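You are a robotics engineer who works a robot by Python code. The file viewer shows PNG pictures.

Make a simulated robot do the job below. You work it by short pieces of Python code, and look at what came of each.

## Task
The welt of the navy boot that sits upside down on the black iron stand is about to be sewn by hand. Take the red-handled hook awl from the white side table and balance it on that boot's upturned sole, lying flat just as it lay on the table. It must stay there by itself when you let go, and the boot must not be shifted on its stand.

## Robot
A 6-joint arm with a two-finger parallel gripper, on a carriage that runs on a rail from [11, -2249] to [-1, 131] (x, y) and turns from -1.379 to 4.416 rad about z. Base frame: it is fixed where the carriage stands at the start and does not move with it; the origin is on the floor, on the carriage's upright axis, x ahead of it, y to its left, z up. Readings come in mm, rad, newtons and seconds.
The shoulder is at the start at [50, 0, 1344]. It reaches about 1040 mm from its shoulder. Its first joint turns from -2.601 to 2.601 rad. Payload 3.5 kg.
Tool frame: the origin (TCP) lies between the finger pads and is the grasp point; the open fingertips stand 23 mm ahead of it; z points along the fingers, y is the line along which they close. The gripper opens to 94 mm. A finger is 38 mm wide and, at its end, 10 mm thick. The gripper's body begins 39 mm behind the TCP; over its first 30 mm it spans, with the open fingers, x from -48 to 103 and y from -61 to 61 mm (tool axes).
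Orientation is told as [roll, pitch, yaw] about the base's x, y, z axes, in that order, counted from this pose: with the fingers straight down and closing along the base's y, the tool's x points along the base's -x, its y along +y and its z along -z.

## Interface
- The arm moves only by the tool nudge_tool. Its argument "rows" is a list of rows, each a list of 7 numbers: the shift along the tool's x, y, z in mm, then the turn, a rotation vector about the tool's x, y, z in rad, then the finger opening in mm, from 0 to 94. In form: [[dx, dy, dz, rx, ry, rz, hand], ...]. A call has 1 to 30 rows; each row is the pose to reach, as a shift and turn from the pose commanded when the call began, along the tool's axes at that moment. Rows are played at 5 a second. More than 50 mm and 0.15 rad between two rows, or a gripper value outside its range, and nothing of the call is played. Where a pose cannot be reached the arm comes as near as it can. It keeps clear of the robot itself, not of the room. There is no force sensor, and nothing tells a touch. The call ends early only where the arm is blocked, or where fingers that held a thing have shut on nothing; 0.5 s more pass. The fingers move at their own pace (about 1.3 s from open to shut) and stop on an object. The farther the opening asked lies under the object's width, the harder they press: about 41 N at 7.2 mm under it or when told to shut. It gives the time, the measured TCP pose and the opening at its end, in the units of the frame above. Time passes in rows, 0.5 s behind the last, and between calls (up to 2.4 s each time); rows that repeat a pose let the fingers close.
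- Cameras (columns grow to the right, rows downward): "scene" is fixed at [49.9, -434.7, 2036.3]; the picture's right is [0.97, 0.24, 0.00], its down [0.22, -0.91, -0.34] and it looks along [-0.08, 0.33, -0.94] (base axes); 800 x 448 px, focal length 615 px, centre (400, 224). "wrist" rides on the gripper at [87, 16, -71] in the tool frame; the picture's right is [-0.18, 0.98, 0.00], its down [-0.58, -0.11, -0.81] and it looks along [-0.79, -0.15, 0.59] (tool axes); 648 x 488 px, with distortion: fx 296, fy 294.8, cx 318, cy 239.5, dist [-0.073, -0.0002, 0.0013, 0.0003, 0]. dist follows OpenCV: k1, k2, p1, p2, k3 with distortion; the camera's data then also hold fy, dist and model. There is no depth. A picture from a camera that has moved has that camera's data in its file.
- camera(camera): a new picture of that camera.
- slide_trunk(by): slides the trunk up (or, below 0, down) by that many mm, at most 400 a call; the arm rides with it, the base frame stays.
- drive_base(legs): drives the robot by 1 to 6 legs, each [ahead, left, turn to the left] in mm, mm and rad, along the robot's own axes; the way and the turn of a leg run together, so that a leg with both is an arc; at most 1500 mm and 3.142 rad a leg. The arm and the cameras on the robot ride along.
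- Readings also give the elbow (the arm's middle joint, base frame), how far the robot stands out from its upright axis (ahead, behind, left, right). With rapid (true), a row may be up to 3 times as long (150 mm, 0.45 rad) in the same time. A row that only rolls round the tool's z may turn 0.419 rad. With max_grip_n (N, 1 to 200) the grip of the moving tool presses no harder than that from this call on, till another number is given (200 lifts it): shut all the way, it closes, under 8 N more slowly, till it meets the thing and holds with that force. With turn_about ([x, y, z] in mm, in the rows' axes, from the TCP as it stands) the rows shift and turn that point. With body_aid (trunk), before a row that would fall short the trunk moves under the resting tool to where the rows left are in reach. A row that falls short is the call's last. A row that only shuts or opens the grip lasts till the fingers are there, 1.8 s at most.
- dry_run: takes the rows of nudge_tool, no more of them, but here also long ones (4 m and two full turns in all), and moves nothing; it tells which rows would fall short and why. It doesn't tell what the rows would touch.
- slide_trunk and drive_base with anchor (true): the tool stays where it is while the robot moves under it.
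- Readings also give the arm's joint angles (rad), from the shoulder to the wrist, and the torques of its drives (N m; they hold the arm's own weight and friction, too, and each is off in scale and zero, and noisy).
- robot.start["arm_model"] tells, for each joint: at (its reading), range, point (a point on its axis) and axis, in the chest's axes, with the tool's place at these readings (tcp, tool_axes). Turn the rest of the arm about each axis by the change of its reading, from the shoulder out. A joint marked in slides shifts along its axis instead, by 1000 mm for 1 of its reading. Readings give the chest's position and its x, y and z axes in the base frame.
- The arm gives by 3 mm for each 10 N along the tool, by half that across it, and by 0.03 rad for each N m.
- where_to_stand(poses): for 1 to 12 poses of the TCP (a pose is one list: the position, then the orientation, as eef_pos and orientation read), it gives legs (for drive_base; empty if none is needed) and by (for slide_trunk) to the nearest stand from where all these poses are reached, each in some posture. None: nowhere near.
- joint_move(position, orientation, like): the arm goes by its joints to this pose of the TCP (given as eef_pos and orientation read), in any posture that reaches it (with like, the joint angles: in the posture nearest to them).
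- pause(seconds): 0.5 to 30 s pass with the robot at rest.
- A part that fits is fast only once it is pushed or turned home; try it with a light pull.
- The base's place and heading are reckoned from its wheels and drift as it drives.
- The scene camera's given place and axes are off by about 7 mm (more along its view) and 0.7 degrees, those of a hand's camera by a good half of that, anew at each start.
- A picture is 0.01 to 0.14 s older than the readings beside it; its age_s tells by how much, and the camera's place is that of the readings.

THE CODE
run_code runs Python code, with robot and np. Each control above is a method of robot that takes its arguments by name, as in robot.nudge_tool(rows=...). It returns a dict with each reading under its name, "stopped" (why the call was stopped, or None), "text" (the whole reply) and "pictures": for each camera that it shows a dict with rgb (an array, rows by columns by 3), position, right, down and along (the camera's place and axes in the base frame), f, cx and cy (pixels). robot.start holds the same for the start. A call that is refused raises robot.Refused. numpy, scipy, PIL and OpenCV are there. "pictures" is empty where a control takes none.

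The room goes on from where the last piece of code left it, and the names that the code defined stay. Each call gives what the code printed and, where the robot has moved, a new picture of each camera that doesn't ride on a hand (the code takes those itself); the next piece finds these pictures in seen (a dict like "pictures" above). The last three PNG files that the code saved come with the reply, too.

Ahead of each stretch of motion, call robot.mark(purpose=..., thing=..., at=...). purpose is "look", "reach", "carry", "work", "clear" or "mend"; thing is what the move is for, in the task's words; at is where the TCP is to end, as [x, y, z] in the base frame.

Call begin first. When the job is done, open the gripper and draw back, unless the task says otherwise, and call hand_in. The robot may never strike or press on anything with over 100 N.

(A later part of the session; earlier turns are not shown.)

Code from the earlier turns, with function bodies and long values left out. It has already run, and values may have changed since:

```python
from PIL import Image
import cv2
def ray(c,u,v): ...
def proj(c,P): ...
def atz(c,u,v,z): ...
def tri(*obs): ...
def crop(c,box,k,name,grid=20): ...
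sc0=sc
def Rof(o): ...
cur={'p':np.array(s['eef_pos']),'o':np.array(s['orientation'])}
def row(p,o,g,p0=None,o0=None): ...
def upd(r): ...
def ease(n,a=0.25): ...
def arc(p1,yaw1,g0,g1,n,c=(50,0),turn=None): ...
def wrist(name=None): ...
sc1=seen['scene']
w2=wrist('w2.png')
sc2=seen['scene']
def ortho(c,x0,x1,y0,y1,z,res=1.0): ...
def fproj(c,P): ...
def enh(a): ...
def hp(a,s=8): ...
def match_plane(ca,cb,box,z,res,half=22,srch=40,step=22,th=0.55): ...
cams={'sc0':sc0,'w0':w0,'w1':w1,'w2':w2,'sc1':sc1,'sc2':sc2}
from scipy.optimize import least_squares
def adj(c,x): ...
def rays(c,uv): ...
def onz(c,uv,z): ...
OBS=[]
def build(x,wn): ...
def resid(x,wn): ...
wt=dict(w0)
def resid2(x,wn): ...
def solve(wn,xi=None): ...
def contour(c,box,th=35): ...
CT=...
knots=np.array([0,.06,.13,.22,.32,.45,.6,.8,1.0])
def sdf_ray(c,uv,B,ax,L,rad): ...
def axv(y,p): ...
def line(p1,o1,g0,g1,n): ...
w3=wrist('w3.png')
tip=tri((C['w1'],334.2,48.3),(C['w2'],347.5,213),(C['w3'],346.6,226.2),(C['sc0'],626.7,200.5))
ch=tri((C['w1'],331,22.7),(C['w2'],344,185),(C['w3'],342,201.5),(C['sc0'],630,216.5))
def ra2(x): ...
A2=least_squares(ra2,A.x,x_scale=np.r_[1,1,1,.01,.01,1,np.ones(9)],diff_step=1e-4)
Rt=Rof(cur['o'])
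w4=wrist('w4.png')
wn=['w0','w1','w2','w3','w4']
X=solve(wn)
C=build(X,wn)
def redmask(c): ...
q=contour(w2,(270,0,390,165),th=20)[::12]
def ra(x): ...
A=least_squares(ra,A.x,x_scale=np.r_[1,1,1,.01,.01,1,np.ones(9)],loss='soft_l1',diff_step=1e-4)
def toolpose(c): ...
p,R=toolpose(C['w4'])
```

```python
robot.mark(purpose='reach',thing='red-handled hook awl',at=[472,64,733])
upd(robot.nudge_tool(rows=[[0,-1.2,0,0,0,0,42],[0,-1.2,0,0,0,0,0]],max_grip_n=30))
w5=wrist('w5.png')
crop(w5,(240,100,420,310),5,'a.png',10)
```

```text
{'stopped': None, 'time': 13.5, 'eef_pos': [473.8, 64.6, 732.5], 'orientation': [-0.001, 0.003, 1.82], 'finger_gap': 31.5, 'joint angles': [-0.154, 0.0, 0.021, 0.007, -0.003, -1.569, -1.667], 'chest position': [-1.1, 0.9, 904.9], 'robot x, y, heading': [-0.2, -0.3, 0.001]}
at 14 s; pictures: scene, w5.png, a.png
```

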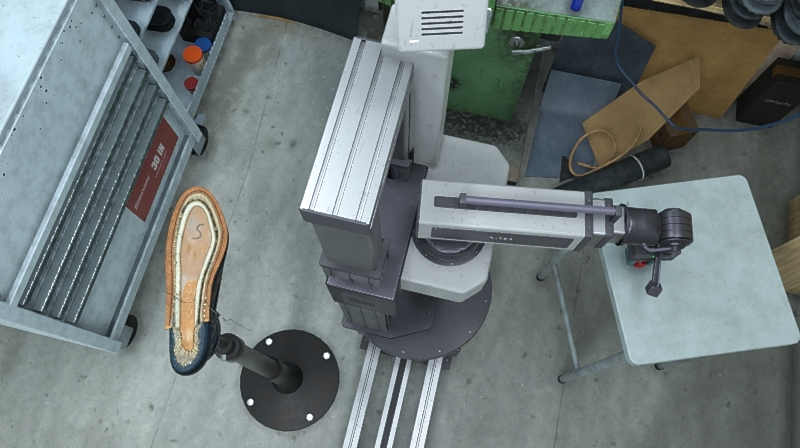

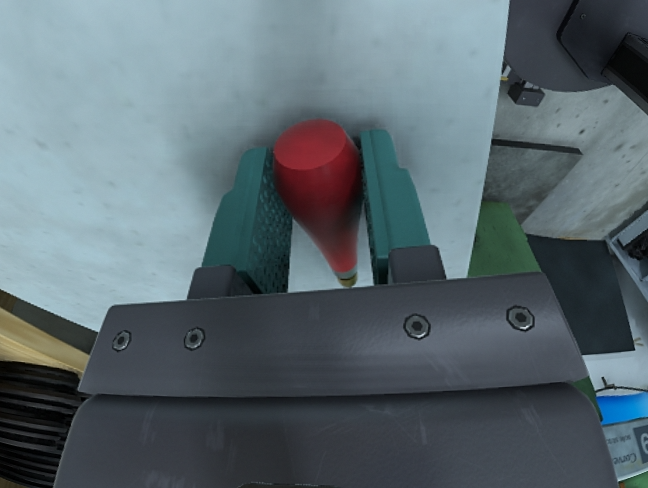

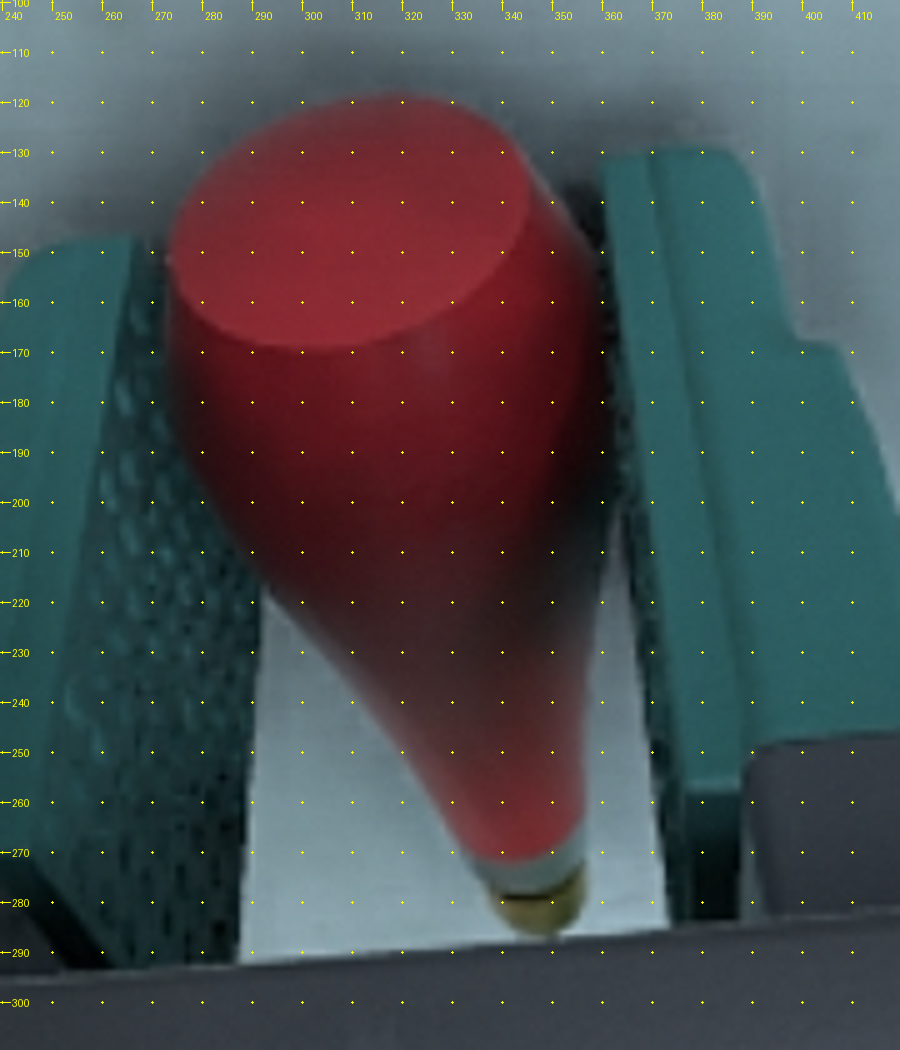

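```python
cs_=C['sc0']
b=atz(cs_,289.7,380.2,12);print(b)
for z in (700,750,950,1000,1050): print(z,fproj(cs_,[b[0],b[1],z]).round(1))
for z in (980,1020,1060):
    print(z,[atz(cs_,*p,z).round(1) for p in [(197,186),(185,374),(195,243),(166,250),(228,240)]])
robot.mark(purpose='carry',thing='red-handled hook awl',at=[-372,-210,1055])
upd(robot.slide_trunk(by=400))
print(cur['r']['joint torques'])
w6=wrist('w6.png')
crop(w6,(240,100,420,310),5,'a.png',10)
```

```text
[-337.39861453 -348.23016449   12.        ]
700 [[235.2 352.2]]
750 [[229.1 349.1]]
950 [[199.3 333.8]]
1000 [[190.1 329.1]]
1050 [[180.1 324. ]]
980 [array([-424.2,  -91.6,  980. ]), array([-327.2, -420. ,  980. ]), array([-389.8, -197.7,  980. ]), array([-436. , -222.5,  980. ]), array([-333.7, -178.3,  980. ])]
1020 [array([-406.3, -104.4, 1020. ]), array([-313. , -420.5, 1020. ]), array([-373.2, -206.6, 1020. ]), array([-417.7, -230.4, 1020. ]), array([-319.3, -187.9, 1020. ])]
1060 [array([-388.5, -117.3, 1060. ]), array([-298.9, -420.9, 1060. ]), array([-356.7, -215.4, 1060. ]), array([-399.4, -238.3, 1060. ]), array([-304.9, -197.4, 1060. ])]
{'stopped': None, 'time': 18.4, 'eef_pos': [474.1, 65.2, 1132.9], 'orientation': [-0.001, 0.003, 1.82], 'finger_gap': 31.5, 'joint angles': [-0.152, 0.0, 0.021, 0.007, -0.003, -1.569, -1.669], 'chest position': [0.4, 1.2, 1305.4], 'robot x, y, heading': [-0.2, -0.3, 0.001]}
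[0.33, 0.0, -0.2, -0.09, -0.01, 0.02, 0.0]
at 18 s; pictures: scene, w6.png, a.png
```

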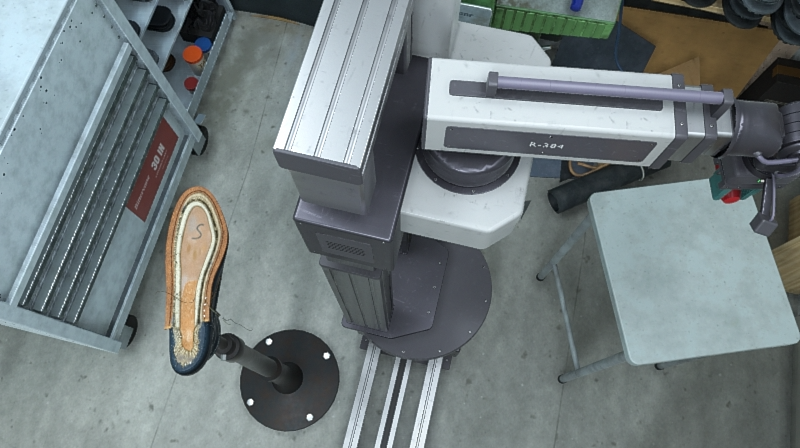

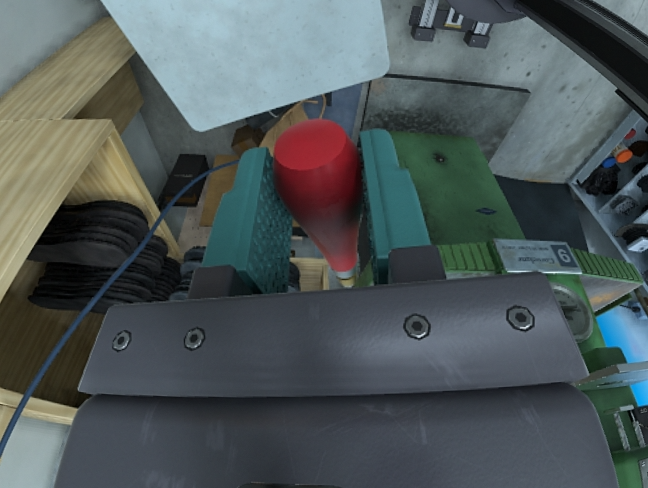

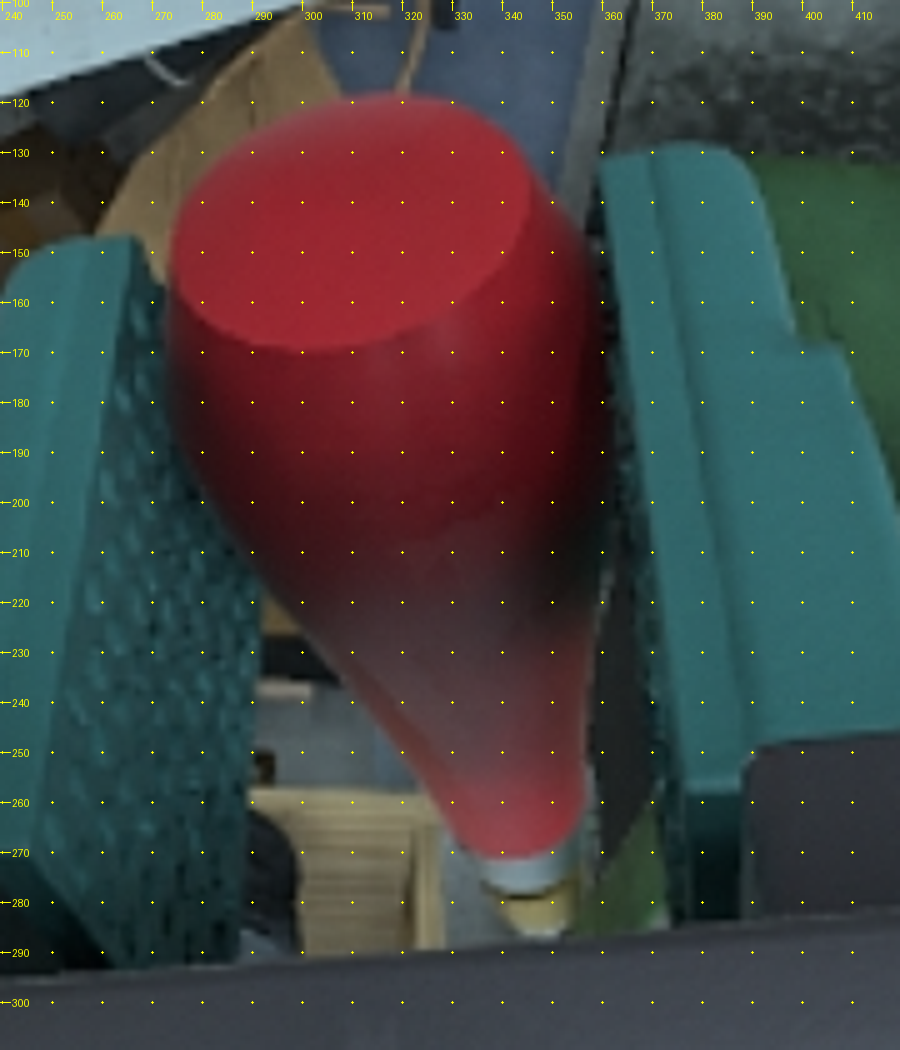

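```python
print([atz(cs_,*p,1025).round(1) for p in [(187,330),(187,300),(189,280),(192,262),(195,245),(196,230),(196,210)]])
robot.mark(purpose='carry',thing='red-handled hook awl',at=[-372,-210,1055])
r=upd(robot.drive_base(legs=[[0,0,-0.6]]))
if r['stopped'] is None:
    bx,by,bh=r['robot x, y, heading'];sh=(bx+50*np.cos(bh),by+50*np.sin(bh))
    rows=arc([-356,-295],-1.33,0,0,30,c=sh)
    d=robot.dry_run(rows=rows)['text'];print(d)
    if d.startswith('every'):
        upd(robot.nudge_tool(rows=rows))
        w7=wrist('w7.png')
```

```text
[array([-332.6, -352.9, 1025. ]), array([-350. , -305.4, 1025. ]), array([-358.6, -272.1, 1025. ]), array([-364.5, -241.1, 1025. ]), array([-369.9, -211.1, 1025. ]), array([-377.6, -184.8, 1025. ]), array([-390.2, -149.7, 1025. ])]
{'stopped': None, 'time': 20.6, 'eef_pos': [427.6, -213.7, 1132.5], 'orientation': [-0.002, 0.004, 1.222], 'finger_gap': 31.5, 'joint angles': [-0.154, 0.0, 0.021, 0.007, -0.003, -1.569, -1.669], 'chest position': [0.4, 1.3, 1305.2], 'robot x, y, heading': [0.2, 0.6, -0.599]}
max step 43.907429320302114 0.11325443786982303
would fall short: row 14, 15, 16, 17, 18, 19, 21, 25, 26, 29, 30 (row 14: the arm can't take that pose from this posture; short by 21.0 mm and 0.052 rad; no clear posture reaches the last pose from here; with body_aid the robot looks for a place from which the rows are in reach)
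at 21 s; pictures: scene
```

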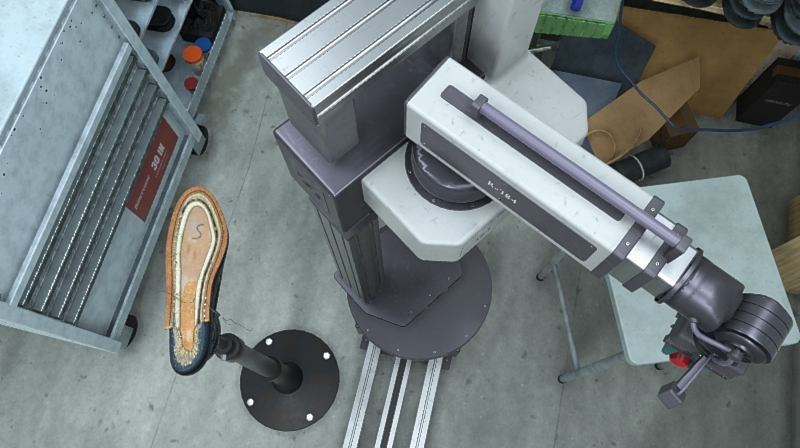

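```python
def arc(p1,yaw1,g0,g1,n,c=(50,0),tilt0=(0,0),dz=0,verbose=True):
    p0=cur['p'];c=np.array(c,float)
    a0=np.arctan2(*(p0[:2]-c)[::-1]);a1=np.arctan2(*(np.array(p1[:2])-c)[::-1])
    r0=np.linalg.norm(p0[:2]-c);r1=np.linalg.norm(np.array(p1[:2])-c)
    rows=[]
    for t in ease(n):
        a=a0+(a1-a0)*t;rr=r0+(r1-r0)*t
        rows.append(row([c[0]+rr*np.cos(a),c[1]+rr*np.sin(a),p0[2]+dz],[tilt0[0]*(1-t),tilt0[1]*(1-t),cur['o'][2]+(yaw1-cur['o'][2])*t],g0+(g1-g0)*t,o0=[*tilt0,cur['o'][2]]))
    A=np.array([[0]*7]+rows);D=np.diff(A,axis=0)
    if verbose: print('max step',np.linalg.norm(D[:,:3],axis=1).max(),np.linalg.norm(D[:,3:6],axis=1).max())
    return [[float(x) for x in q] for q in rows]
for t in [(-0.002,0.004),(-0.001,0.003),(-0.001,0.002)]:
    print(t,robot.dry_run(rows=arc([-356,-295],-1.33,0,0,30,c=sh,tilt0=t))['text'])
    print(t,robot.dry_run(rows=arc([-385,-160],-1.33,0,0,30,c=sh,tilt0=t))['text'])
```

```text
max step 43.907429320302164 0.11325490738051304
(-0.002, 0.004) would fall short: row 16, 29, 30 (row 16: the arm can't take that pose from this posture; short by 11.0 mm and 0.035 rad; no clear posture reaches the last pose from here; with body_aid the robot looks for a place from which the rows are in reach)
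max step 47.06014640161856 0.11325490738051304
(-0.002, 0.004) would fall short: row 16, 24, 25, 26, 27, 28, 29, 30 (row 16: the arm can't take that pose from this posture; short by 24.0 mm and 0.052 rad; no clear posture reaches the last pose from here; with body_aid the robot looks for a place from which the rows are in reach)
max step 43.907429320302036 0.11325463566527386
(-0.001, 0.003) would fall short: row 16, 29, 30 (row 16: the arm can't take that pose from this posture; short by 22.0 mm and 0.052 rad; no clear posture reaches the last pose from here; with body_aid the robot looks for a place from which the rows are in reach)
max step 47.060146401618454 0.11325463566527386
(-0.001, 0.003) would fall short: row 16, 24, 25, 26, 27, 28, 29, 30 (row 16: the arm can't take that pose from this posture; short by 24.0 mm and 0.052 rad; no clear posture reaches the last pose from here; with body_aid the robot looks for a place from which the rows are in reach)
max step 43.9074293203021 0.11325455524778029
(-0.001, 0.002) would fall short: row 16, 17, 18, 21, 25, 29, 30 (row 16: the arm can't take that pose from this posture; short by 32.0 mm and 0.087 rad; no clear posture reaches the last pose from here; with body_aid the robot looks for a place from which the rows are in reach)
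max step 47.06014640161852 0.11325455524778029
(-0.001, 0.002) would fall short: row 16, 17, 18, 24, 25, 26, 27, 28, 29, 30 (row 16: the arm can't take that pose from this posture; short by 36.0 mm and 0.087 rad; no clear posture reaches the last pose from here; with body_aid the robot looks for a place from which the rows are in reach)
at 21 s; pictures: scene
```

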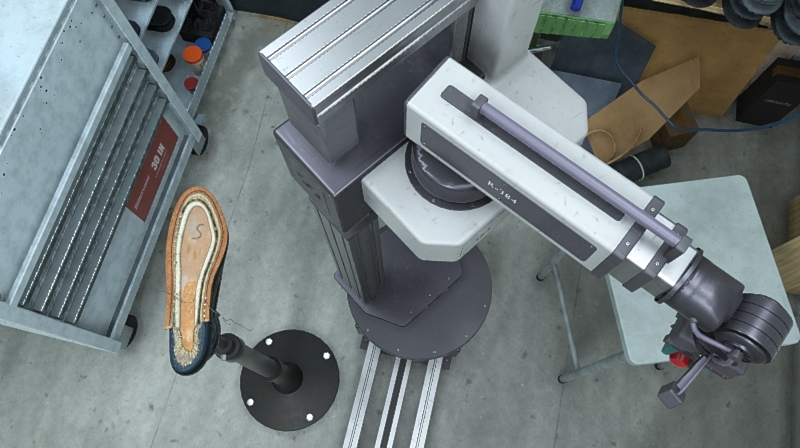

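```python
robot.mark(purpose='carry',thing='red-handled hook awl',at=[-372,-210,1055])
r=upd(robot.drive_base(legs=[[0,0,-0.6]]))
bx,by,bh=r['robot x, y, heading'];sh=(bx+50*np.cos(bh),by+50*np.sin(bh))
t=tuple(cur['o'][:2])
for dz in (-1,-.5,0,.5,1):
    print(dz,robot.dry_run(rows=arc([-356,-295],-1.33,0,0,22,c=sh,tilt0=t,dz=dz,verbose=False))['text'][:110])
    print(dz,robot.dry_run(rows=arc([-385,-160],-1.33,0,0,26,c=sh,tilt0=t,dz=dz,verbose=False))['text'][:110])
```

```text
{'stopped': None, 'time': 22.7, 'eef_pos': [234.1, -417.0, 1133.3], 'orientation': [-0.003, 0.004, 0.626], 'finger_gap': 31.5, 'joint angles': [-0.154, 0.0, 0.021, 0.007, -0.003, -1.569, -1.669], 'chest position': [0.4, 1.2, 1305.2], 'robot x, y, heading': [-0.9, 0.8, -1.194]}
-1 every row is in reach
-1 every row is in reach
-0.5 every row is in reach
-0.5 every row is in reach
0 would fall short: row 16, 17, 18 (row 16: the arm can't take that pose from this posture; short by 21.0 mm and
0 would fall short: row 16, 17, 18 (row 16: joint 3 at its end (1 is at the shoulder); short by 21.0 mm and 0.05
0.5 would fall short: row 14, 16, 17, 18, 19 (row 14: the arm can't take that pose from this posture; short by 10.
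0.5 would fall short: row 16, 17, 18, 19, 21 (row 16: joint 3 at its end (1 is at the shoulder); short by 41.0 mm 
1 would fall short: row 14, 15, 16, 17, 18, 19, 21 (row 14: the arm can't take that pose from this posture; shor
1 would fall short: row 14, 15, 16, 17, 18, 19, 21, 22, 23, 24, 25, 26 (row 14: joint 3 at its end (1 is at the
at 23 s; pictures: scene
```

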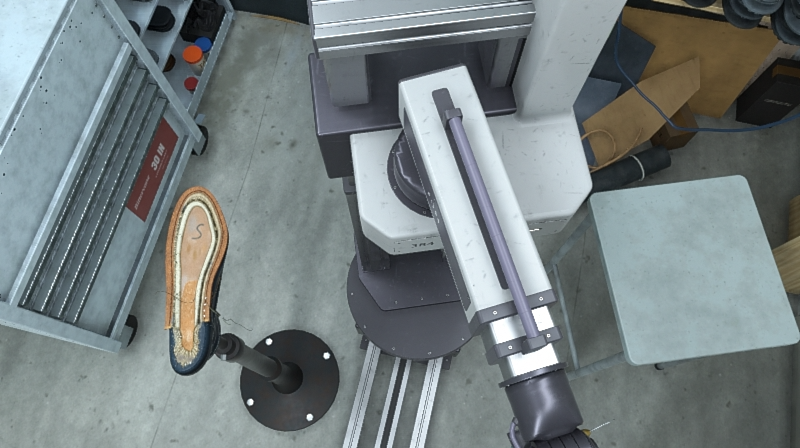

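```python
def ok(rows): return robot.dry_run(rows=rows)['text'].startswith('every')
for dz in (-1.5,-2,-2.5,-3,-3.5,-4): print(dz,robot.dry_run(rows=arc([-356,-295],-1.33,0,0,22,c=sh,tilt0=t,dz=dz,verbose=False))['text'][:80])
for xy in [(0,0),(0,-300),(200,-50),(-200,-50)]:
    print(xy,[float(z) for z in np.arange(-4,4.1,0.5) if ok([[xy[0],xy[1],float(z),0,0,0,0]])])
```

```text
-1.5 every row is in reach
-2 would fall short: row 5, 6, 7, 9 (row 5: joint 3 at its end (1 is at the shoulde
-2.5 would fall short: row 3, 4, 5, 6, 7, 8, 9, 10, 11 (row 3: joint 3 at its end (1 
-3 would fall short: row 1, 2, 3, 4, 5, 6, 7, 8, 9, 10, 11, 12 (row 1: joint 3 at i
-3.5 would fall short: row 1, 2, 3, 4, 5, 6, 7, 8, 9, 10, 11, 12 (row 1: joint 3 at i
-4 would fall short: row 1, 2, 3, 4, 5, 6, 7, 8, 9, 10, 11, 12, 13, 20, 22 (row 1: 
(0, 0) [-2.5, -2.0, -1.5, -1.0, -0.5, 0.0, 0.5, 1.0, 1.5, 2.0, 2.5, 3.0]
(0, -300) [-2.5, -2.0, -1.5, -1.0, -0.5, 0.0, 0.5, 1.0, 1.5, 2.0]
(200, -50) [-2.0, -1.5, -1.0, -0.5, 0.0, 0.5, 1.0, 1.5, 2.0]
(-200, -50) [-3.5, -3.0, -2.5, -2.0, -1.5, -1.0, -0.5, 0.0, 0.5]
at 23 s; pictures: scene
```

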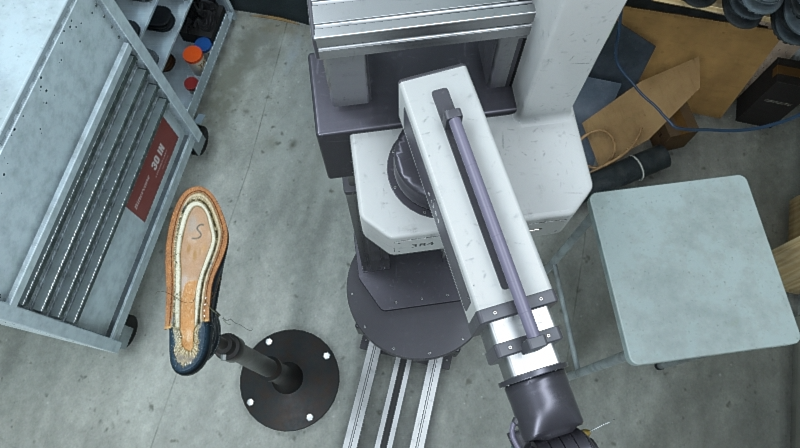

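```python
best=None
for t in [(-0.002,0.0035),(-0.001,0.0035),(0,0.0035)]:
    g=[float(dz) for dz in np.arange(-2.5,2.6,.5) if ok(arc([-356,-295],-1.33,0,0,22,c=sh,tilt0=t,dz=dz,verbose=False))];print(t,g)
    if best is None or len(g)>len(best[1]): best=(t,g)
rows=arc([-356,-295],-1.33,0,0,22,c=sh,tilt0=best[0],dz=np.mean(best[1]))
if ok(rows):
    robot.mark(purpose='carry',thing='red-handled hook awl',at=[-372,-210,1055])
    upd(robot.nudge_tool(rows=rows))
    w7=wrist('w7.png')
```

```text
(-0.002, 0.0035) [-1.5, -1.0, -0.5]
(-0.001, 0.0035) [-1.5, -1.0, -0.5]
(0, 0.0035) [-1.5, -1.0, -0.5, 0.0]
max step 40.69999763520919 0.11822000356174772
{'stopped': None, 'time': 27.6, 'eef_pos': [-356.6, -296.0, 1132.2], 'orientation': [-0.007, 0.002, -1.329], 'finger_gap': 31.5, 'joint angles': [1.36, 0.0, 0.03, 0.019, -0.003, -1.567, -1.223], 'chest position': [0.3, 1.2, 1305.2], 'robot x, y, heading': [-0.9, 0.8, -1.194]}
at 28 s; pictures: scene, w7.png
```

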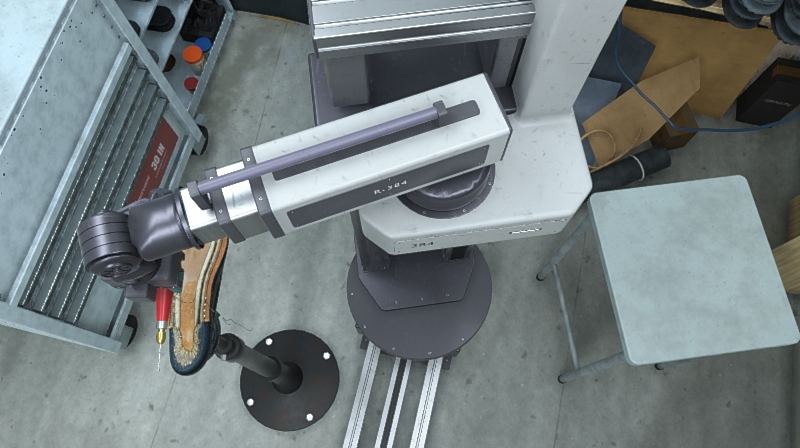

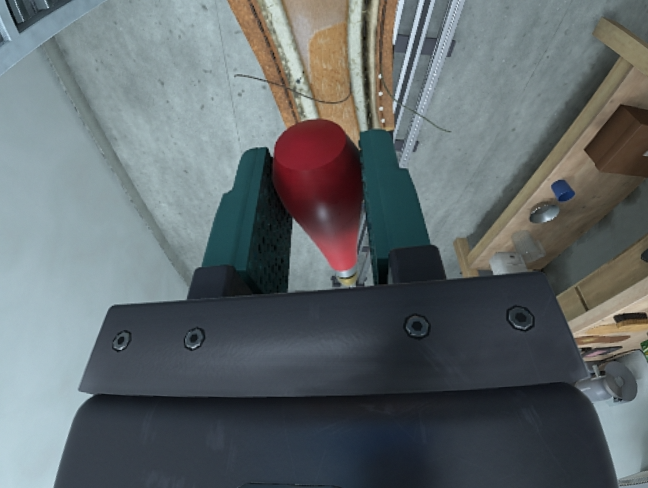

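```python
sc7=seen['scene'];cams['sc7']=sc7;cams['w7']=w7
# average the scene pictures in which the boot is unobstructed
scA=dict(sc0);scA['rgb']=np.mean([sc0['rgb'],sc1['rgb'],sc2['rgb']],0).round().astype(np.uint8);cams['scA']=scA
C=build(X,wn)
m=match_plane(C['sc7'],adj(w7,X[6:12]),(-1300,600,-900,-300),0,3.0,half=12,srch=8,step=10)
print(np.array([[*q[2][:2],*q[3][:2],q[4]] for q in m]).round(2))
crop(w7,(220,0,460,150),6,'a.png',10)
c7=adj(w7,X[6:12])
ims=[ortho(c,-440,-280,-360,-220,1020,0.25) for c in (C['scA'],c7)]
Image.fromarray(np.hstack(ims)).save('b.png')
```

```text
[[ -934.    -546.       1.35    -2.25     0.6 ]
 [ -904.    -546.       0.97    -1.83     0.57]
 [-1144.    -576.       1.39    -2.67     0.86]
 [-1114.    -576.       1.32    -2.83     0.9 ]
 [-1084.    -576.       1.3     -2.42     0.9 ]
 [-1054.    -576.       1.58    -2.75     0.86]
 [-1024.    -576.       1.01    -3.93     0.74]
 [ -994.    -576.       1.2     -3.87     0.71]
 [ -964.    -576.       1.08    -3.58     0.72]
 [ -934.    -576.       1.41    -3.32     0.76]
 [ -904.    -576.       1.15    -3.7      0.75]
 [ -874.    -576.       1.79    -3.78     0.74]
 [ -844.    -576.       1.56    -3.11     0.7 ]
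 [ -814.    -576.       1.69    -2.58     0.77]
 [ -784.    -576.       1.62    -2.2      0.59]
 [-1114.    -606.       1.13    -2.29     0.95]
 [-1084.    -606.       1.22    -2.17     0.96]
 [-1054.    -606.       1.44    -1.9      0.97]
 [-1024.    -606.       1.31    -1.62     0.96]
 [ -994.    -606.       1.51    -1.87     0.96]
 [ -964.    -606.       1.15    -2.05     0.97]
 [ -934.    -606.       1.04    -2.03     0.97]
 [ -904.    -606.       1.28    -2.16     0.95]
 [ -874.    -606.       1.08    -1.49     0.89]
 [-1114.    -636.       0.95    -2.12     0.95]
 [-1084.    -636.       1.13    -2.33     0.97]
 [-1054.    -636.       1.09    -2.06     0.97]
 [-1024.    -636.       0.95    -1.01     0.93]
 [ -994.    -636.       1.1     -2.52     0.83]]
at 28 s; pictures: a.png, b.png
```

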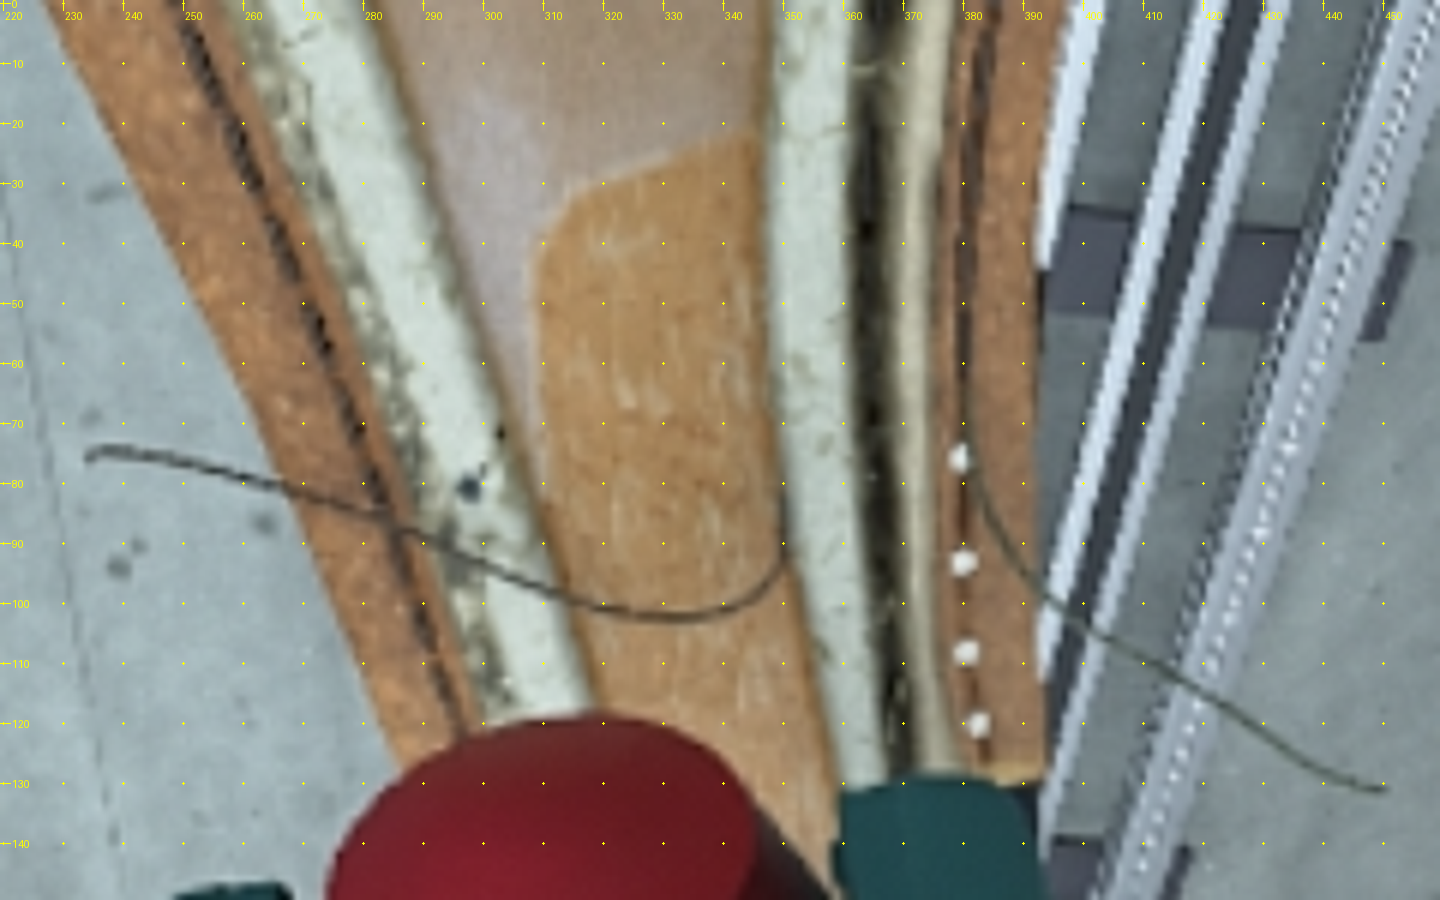

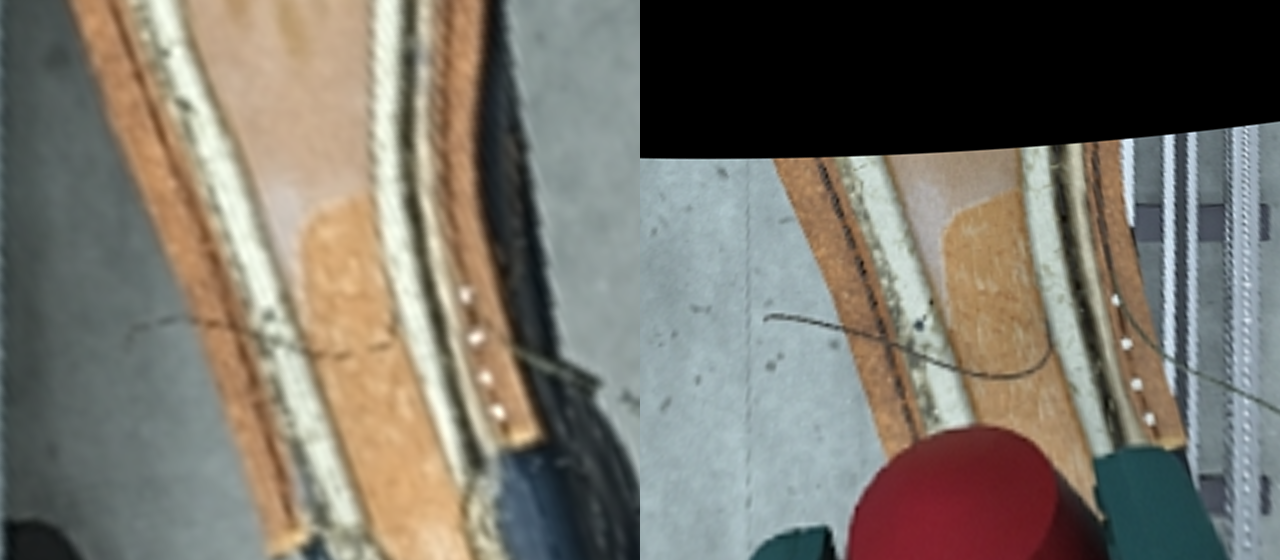

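```python
m=[q for q in m if q[4]>.8];OBS.append(('sc7','w7','F',np.array([q[0] for q in m]),np.array([q[1] for q in m])))
for a,b in [((205.2,297.3),(379.3,75.8)),((204.6,303.9),(380,93)),((203.7,310),(380.5,108)),((203.7,315.3),(382.5,120)),((176,293.8),(297.8,80.7)),((196,279.8),(345,21)),((187,281.3),(316,31))]:
    print(tri((C['scA'],*a),(c7,*b)))
def line2(p1,o1,g0,g1,n,o0=None):
    p0=cur['p'];o0=np.array([0,0,cur['o'][2]]) if o0 is None else np.array(o0)
    return [[float(x) for x in row(p0+(np.array(p1)-p0)*t,o0+(np.array(o1)-o0)*t,g0+(g1-g0)*t,o0=o0)] for t in ease(n,0.4)]
rows=line2([-363,-250,cur['p'][2]],[0,0,-1.33],0,0,3)
if ok(rows):
    robot.mark(purpose='carry',thing='red-handled hook awl',at=[-372,-205,1055])
    upd(robot.nudge_tool(rows=rows))
    w8=wrist('w8.png');cams['w8']=w8
    crop(w8,(200,0,440,150),6,'a.png',10)
```

```text
(array([-322.3, -293.5, 1023.6]), [0.2, 0.2])
(array([-319.5, -304.3, 1023.2]), [0.3, 0.3])
(array([-317.3, -314.3, 1023.4]), [0.5, 0.5])
(array([-314.1, -322.7, 1023.6]), [0.6, 0.6])
(array([-370.8, -299.4, 1024.9]), [0.9, 0.9])
(array([-346.9, -267.4, 1022.6]), [1.7, 1.7])
(array([-361.7, -273.5, 1020.7]), [1.4, 1.4])
{'stopped': None, 'time': 28.7, 'eef_pos': [-362.7, -248.3, 1132.5], 'orientation': [-0.004, 0.001, -1.328], 'finger_gap': 31.5, 'joint angles': [1.457, 0.0, 0.021, 0.01, -0.003, -1.567, -1.323], 'chest position': [0.4, 1.2, 1305.2], 'robot x, y, heading': [-0.9, 0.8, -1.194]}
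at 29 s; pictures: scene, w8.png, a.png
```

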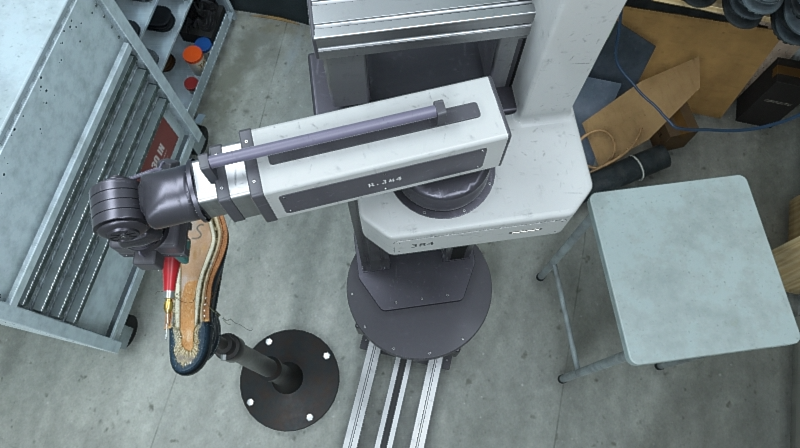

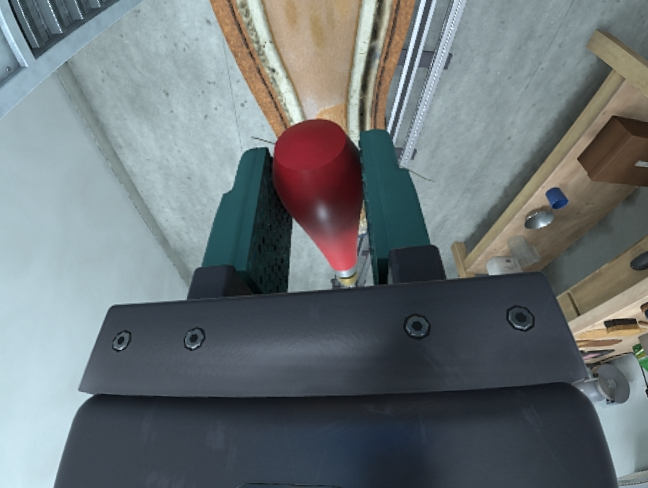

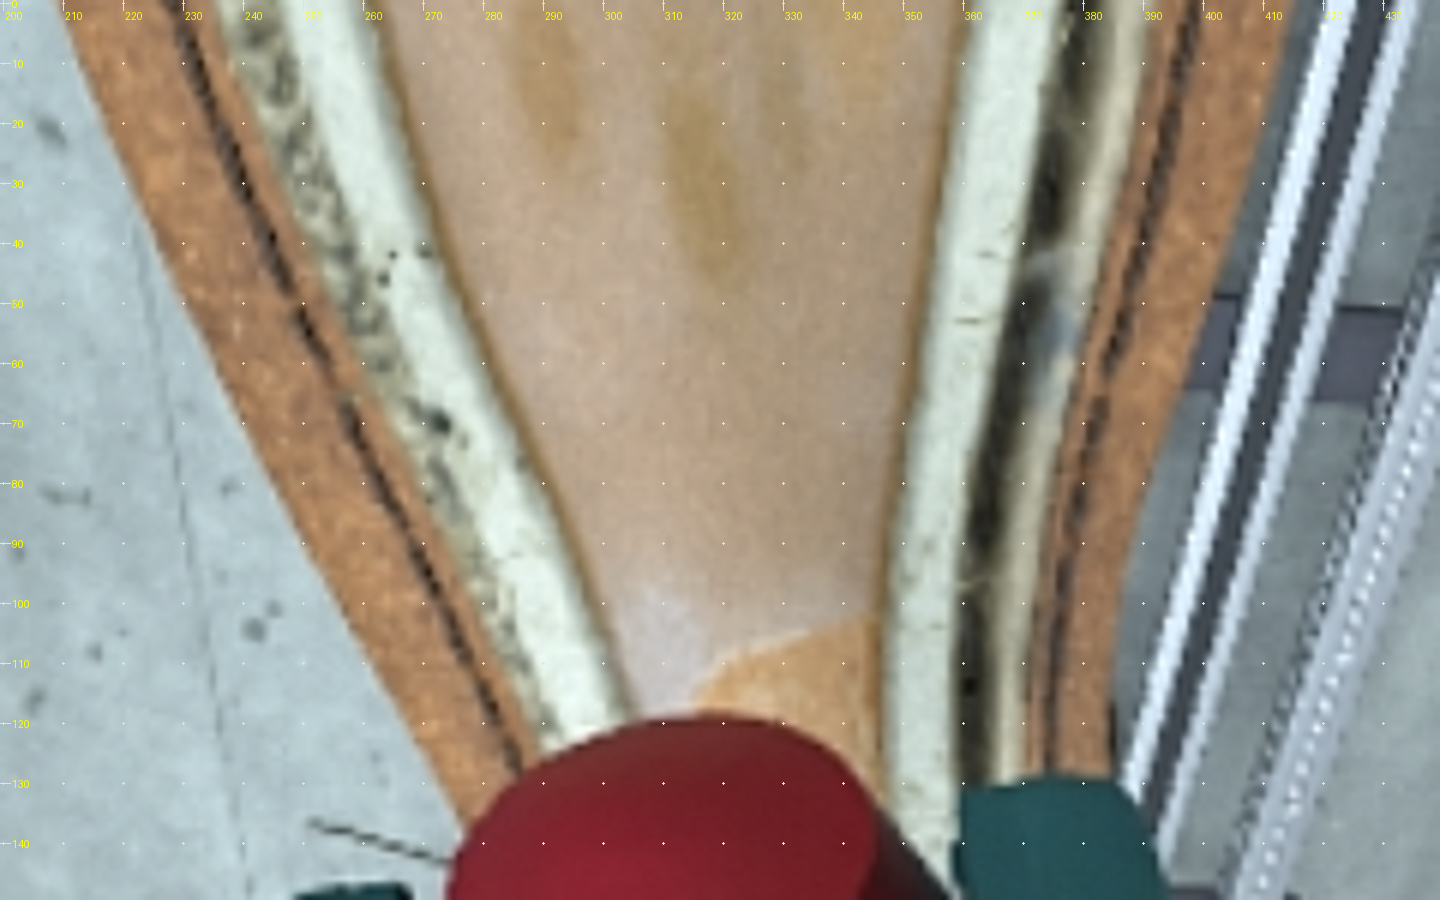

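```python
rows=line2([-373.5,-203,cur['p'][2]],[0,0,-1.33],0,0,3)
if ok(rows):
    robot.mark(purpose='carry',thing='red-handled hook awl',at=[-373.5,-203,1055])
    upd(robot.nudge_tool(rows=rows))
    w9=wrist('w9.png');cams['w9']=w9
    crop(w9,(190,0,430,150),6,'a.png',10)
```

```text
{'stopped': None, 'time': 29.8, 'eef_pos': [-371.2, -204.5, 1132.3], 'orientation': [-0.004, 0.001, -1.328], 'finger_gap': 31.5, 'joint angles': [1.564, 0.0, 0.016, 0.005, -0.003, -1.567, -1.429], 'chest position': [0.4, 1.2, 1305.2], 'robot x, y, heading': [-0.9, 0.8, -1.194]}
at 30 s; pictures: scene, w9.png, a.png
```

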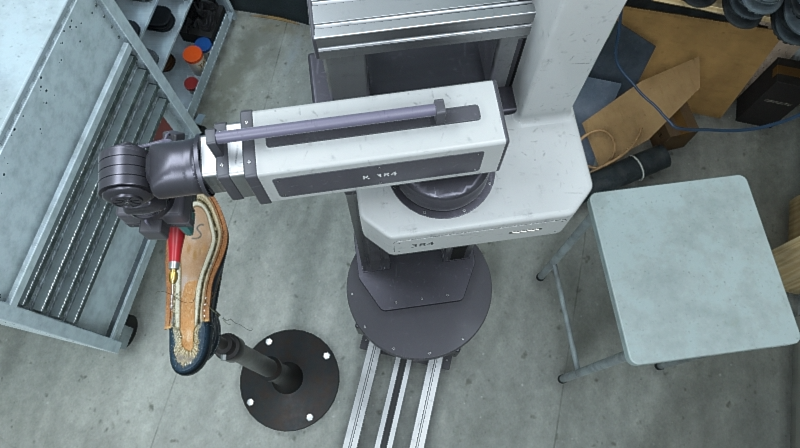

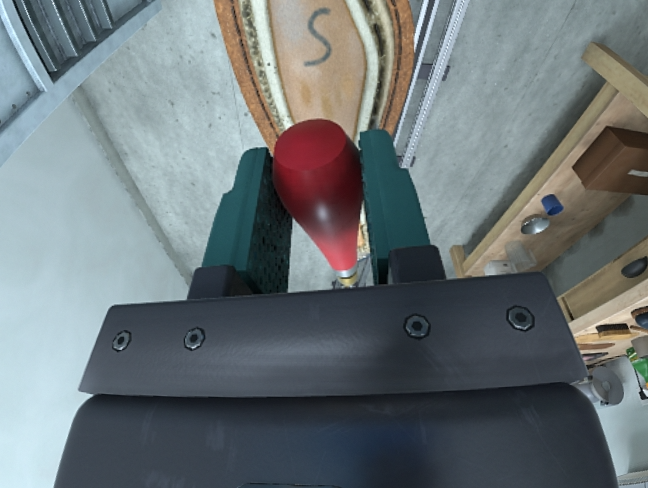

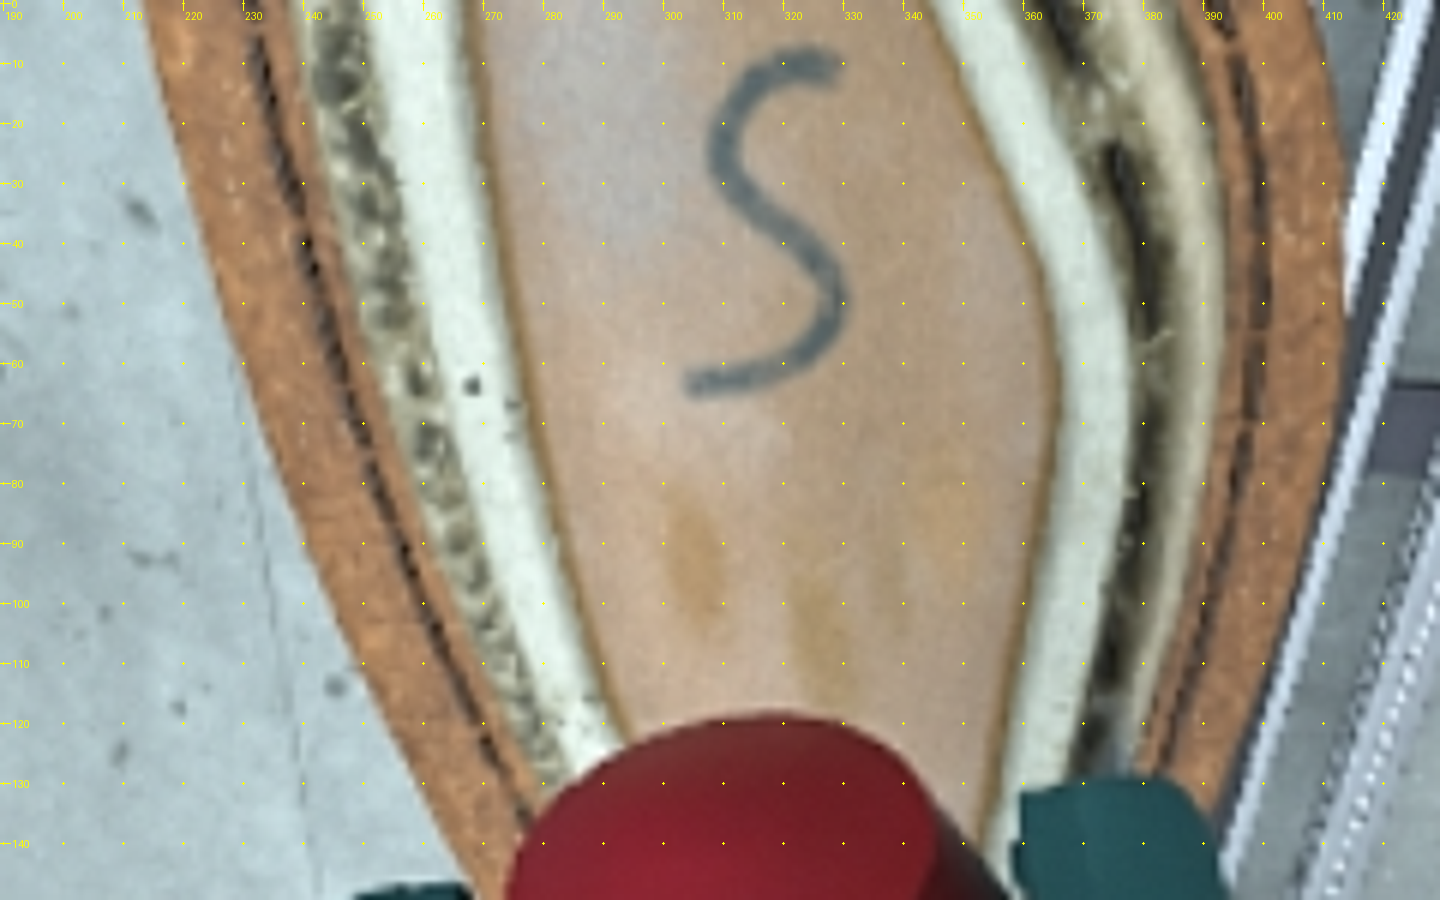

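```python
sc9=seen['scene'];cams['sc9']=sc9
GM=np.ones((488,648),np.uint8)
cv2.fillPoly(GM,[np.array([(180,300),(192,262),(215,190),(240,146),(270,142),(280,125),(305,115),(330,115),(350,132),(360,125),(390,125),(415,170),(445,245),(450,275),(545,266),(648,488),(40,488),(100,298)],np.int32)],0)
def masked(c):
    d=dict(c);d['rgb']=np.maximum(c['rgb'],1)*GM[...,None];return d
CC={k:masked(adj(cams[k],X[6:12])) for k in ('w7','w8','w9')};CC['scA']=C['scA'];CC['sc7']=C['sc7']
for a,b,box in (('sc7','w8',(-1300,-700,-900,-300)),('sc7','w9',(-1300,-700,-900,-300)),('w7','w8',(-1300,700,-1500,-400)),('w8','w9',(-1300,700,-1500,-400)),('w7','w9',(-1300,700,-1500,-400))):
    m=[q for q in match_plane(CC[a],CC[b],box,0,3.0,half=14,srch=6,step=14 if a=='sc7' else 22) if q[4]>.85]
    print(a,b,len(m),np.median([q[3] for q in m],0),np.std([q[3] for q in m],0));OBS.append((a,b,'F',np.array([q[0] for q in m]),np.array([q[1] for q in m])))
def feat(a,bl,s):
    a=a.astype(np.float32);L=np.log(a+10)
    return cv2.GaussianBlur(L,(0,0),bl)-cv2.GaussianBlur(L,(0,0),s)
def match3(ca,cb,box,z,res=0.4,half=18,srch=16,step=14,bl=1.0):
    A0=ortho(ca,*box,z,res);B0=ortho(cb,*box,z,res);A=feat(A0,bl if ca.get('dist') is not None else 1.0,8);B=feat(B0,bl,8)
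    va=cv2.erode((A0.sum(2)>0).astype(np.uint8),np.ones((17,17)));vb=cv2.erode((B0.sum(2)>0).astype(np.uint8),np.ones((17,17)))
    out=[];H,W=va.shape
    for i in range(half+srch,H-half-srch,step):
        for j in range(half+srch,W-half-srch,step):
            if not va[i-half:i+half+1,j-half:j+half+1].all(): continue
            Pa=np.array([box[0]+j*res,box[3]-i*res,z])
            if cv2.pointPolygonTest(SOLE,(float(Pa[0]),float(Pa[1])),True)<7: continue
            T=A[i-half:i+half+1,j-half:j+half+1];S=B[i-half-srch:i+half+srch+1,j-half-srch:j+half+srch+1]
            M=cv2.matchTemplate(S,T,cv2.TM_CCOEFF_NORMED);a,b=np.unravel_index(M.argmax(),M.shape)
            if M[a,b]<.75 or a in(0,M.shape[0]-1) or b in(0,M.shape[1]-1): continue
            Hs=-np.array([[M[a-1,b]-2*M[a,b]+M[a+1,b],(M[a+1,b+1]+M[a-1,b-1]-M[a+1,b-1]-M[a-1,b+1])/4],[0,M[a,b-1]-2*M[a,b]+M[a,b+1]]]);Hs[1,0]=Hs[0,1]
            ev=np.linalg.eigvalsh(Hs)
            if ev[0]<=0: continue
            dd=np.linalg.solve(Hs,[(M[a+1,b]-M[a-1,b])/2,(M[a,b+1]-M[a,b-1])/2])
            if abs(dd).max()>1.5: continue
            ii=i-srch+a+dd[0];jj=j-srch+b+dd[1]
            if not vb[int(ii)-half:int(ii)+half+1,int(jj)-half:int(jj)+half+1].all(): continue
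            Pb=np.array([box[0]+jj*res,box[3]-ii*res,z])
            out.append((fproj(ca,Pa)[0],fproj(cb,Pb)[0],Pa,Pb-Pa,M[a,b],ev[0]/ev[1]))
    return out
SOLE=onz(C['scA'],[(197,186),(210,191),(220,208),(227,232),(225,250),(213,277),(209,300),(208,345),(198,368),(184,374),(171,362),(169,330),(164,327),(166,290),(165,245),(170,213),(182,192)],1023)[:,:2].astype(np.float32)
M3={}
for a,b in (('w7','w8'),('w8','w9'),('scA','w7'),('scA','w8'),('scA','w9')):
    m=match3(CC[a],CC[b],(-450,-280,-360,-140),1024,bl=2.0 if a=='scA' else 1.0);M3[a,b]=m
    print(a,b,len(m))
    for q in sorted(m,key=lambda q:-q[5])[:12]: print('  ',q[3][:2].round(2),round(float(q[4]),2),round(float(q[5]),2),tri((CC[a],*q[0]),(CC[b],*q[1])))
Image.fromarray(np.hstack([ortho(CC[k],-440,-300,-350,-130,1024,0.33) for k in ('scA','w7','w8','w9')])).save('a.png')
```

```text
sc7 w8 14 [-0.45958158 -1.14478956  0.        ] [0.24714113 0.1922031  0.        ]
sc7 w9 16 [-0.72606491 -0.73479632  0.        ] [0.25973327 0.22751839 0.        ]
w7 w8 175 [-2.97963198 -0.05435768  0.        ] [0.6830408  0.86642715 0.        ]
w8 w9 162 [0.24529961 1.28725845 0.        ] [0.61944197 1.22739507 0.        ]
w7 w9 163 [-2.60771106  1.20761231  0.        ] [0.50948145 0.74252167 0.        ]
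w7 w8 2
   [-1.6   5.95] 0.84 0.04 (array([-390.1, -279.5,  997.9]), [0.5, 0.5])
   [-0.3   3.54] 0.93 0.01 (array([-327.4, -275.7, 1009.8]), [0.1, 0.1])
w8 w9 7
   [-0.94  1.68] 0.96 0.14 (array([-410.4, -228.9, 1016.7]), [0.3, 0.3])
   [-2.01  5.66] 0.84 0.13 (array([-401.9, -235. ,  998.4]), [0.4, 0.4])
   [-0.8  2.2] 0.98 0.08 (array([-328.3, -223.5, 1015. ]), [0.2, 0.2])
   [-0.84  2.24] 0.99 0.07 (array([-340. , -223.6, 1014.8]), [0.2, 0.2])
   [-0.79  2.17] 0.99 0.07 (array([-334.2, -223.5, 1015.1]), [0.2, 0.2])
   [-1.02  4.42] 0.88 0.05 (array([-350.9, -226.4, 1005.4]), [0.0, 0.0])
   [-0.89  3.27] 0.97 0.01 (array([-345.3, -224.9, 1010.5]), [0.1, 0.1])
scA w7 83
   [-0.04  2.06] 0.87 0.83 (array([-352.8, -270.4, 1021.6]), [0.7, 0.7])
   [-0.67  2.35] 0.78 0.73 (array([-353.3, -281.6, 1020.7]), [0.5, 0.5])
   [-0.92  2.61] 0.8 0.69 (array([-353.5, -298.5, 1020.4]), [0.4, 0.4])
   [-0.59  2.47] 0.87 0.68 (array([-353.3, -275.9, 1020.6]), [0.6, 0.6])
   [-0.85  2.34] 0.91 0.5 (array([-359.1, -276. , 1020.3]), [0.4, 0.4])
   [-0.73  2.51] 0.89 0.38 (array([-359.1, -281.6, 1020.3]), [0.5, 0.5])
   [ 1.98 -2.22] 0.78 0.36 (array([-356.3, -305.2, 1027.8]), [0.2, 0.2])
   [1.06 0.  ] 0.92 0.35 (array([-374.1, -299.1, 1024.8]), [0.4, 0.4])
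   [ 1.14 -0.03] 0.87 0.32 (array([-374. , -304.7, 1024.8]), [0.5, 0.5])
   [0.97 0.09] 0.81 0.31 (array([-368.6, -310.3, 1024.6]), [0.4, 0.4])
   [ 1.13 -0.06] 0.87 0.31 (array([-379.6, -299.1, 1024.9]), [0.5, 0.5])
   [-0.42  2.65] 0.93 0.29 (array([-364.6, -275.8, 1020.2]), [0.7, 0.7])
scA w8 111
   [-0.37  3.51] 0.84 0.8 (array([-364.6, -242. , 1019.8]), [0.9, 0.9])
   [-1.21  6.06] 0.82 0.79 (array([-365.6, -263.9, 1016.8]), [1.0, 1.0])
   [-0.71  3.6 ] 0.85 0.61 (array([-359.1, -236.3, 1019.5]), [0.8, 0.8])
   [-0.89  4.1 ] 0.78 0.57 (array([-359.3, -258.8, 1019.2]), [0.8, 0.8])
   [-0.81  4.34] 0.79 0.44 (array([-365. , -258.7, 1018.8]), [0.8, 0.8])
   [ 1.19 -3.37] 0.77 0.44 (array([-378.5, -222.2, 1029.5]), [0.4, 0.4])
   [-0.5   3.38] 0.95 0.4 (array([-364.6, -236.3, 1019.7]), [0.8, 0.8])
   [-0.48  3.36] 0.91 0.39 (array([-358.9, -230.7, 1019.9]), [0.9, 0.9])
   [-0.52  3.45] 0.94 0.38 (array([-370.4, -236.3, 1019.5]), [0.8, 0.8])
   [-0.16  3.64] 0.79 0.31 (array([-375.9, -236.3, 1019.4]), [0.9, 0.9])
   [0.48 2.01] 0.89 0.24 (array([-380.7, -225.6, 1021.7]), [0.7, 0.7])
   [-0.11  2.07] 0.93 0.22 (array([-375.5, -225.6, 1021.2]), [0.5, 0.5])
scA w9 119
   [-1.61  4.98] 0.94 0.85 (array([-371.2, -190.8, 1017.4]), [0.8, 0.8])
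   [-1.44  5.26] 0.94 0.64 (array([-371.1, -207.8, 1017.7]), [0.8, 0.8])
   [-1.63  5.  ] 0.95 0.62 (array([-377. , -190.8, 1017.2]), [0.7, 0.7])
   [-1.13  5.48] 0.96 0.59 (array([-382.4, -207.8, 1017.3]), [0.9, 0.9])
   [-0.95  5.2 ] 0.88 0.58 (array([-388. , -202.2, 1017.4]), [0.8, 0.8])
   [-1.6   4.94] 0.94 0.51 (array([-365.4, -190.8, 1017.7]), [0.9, 0.9])
   [-1.23  4.56] 0.95 0.51 (array([-382.4, -179.6, 1017.5]), [0.8, 0.8])
   [-1.59  5.29] 0.86 0.49 (array([-365.4, -207.8, 1017.7]), [0.8, 0.8])
   [-1.25  4.63] 0.95 0.48 (array([-376.7, -179.5, 1017.6]), [0.9, 0.9])
   [-1.3   5.42] 0.97 0.44 (array([-376.8, -207.8, 1017.4]), [0.8, 0.8])
   [-1.12  4.3 ] 0.88 0.43 (array([-388.1, -179.7, 1017.7]), [0.7, 0.7])
   [-1.25  5.13] 0.92 0.41 (array([-388.3, -196.5, 1017.1]), [0.7, 0.7])
at 30 s; pictures: a.png
```

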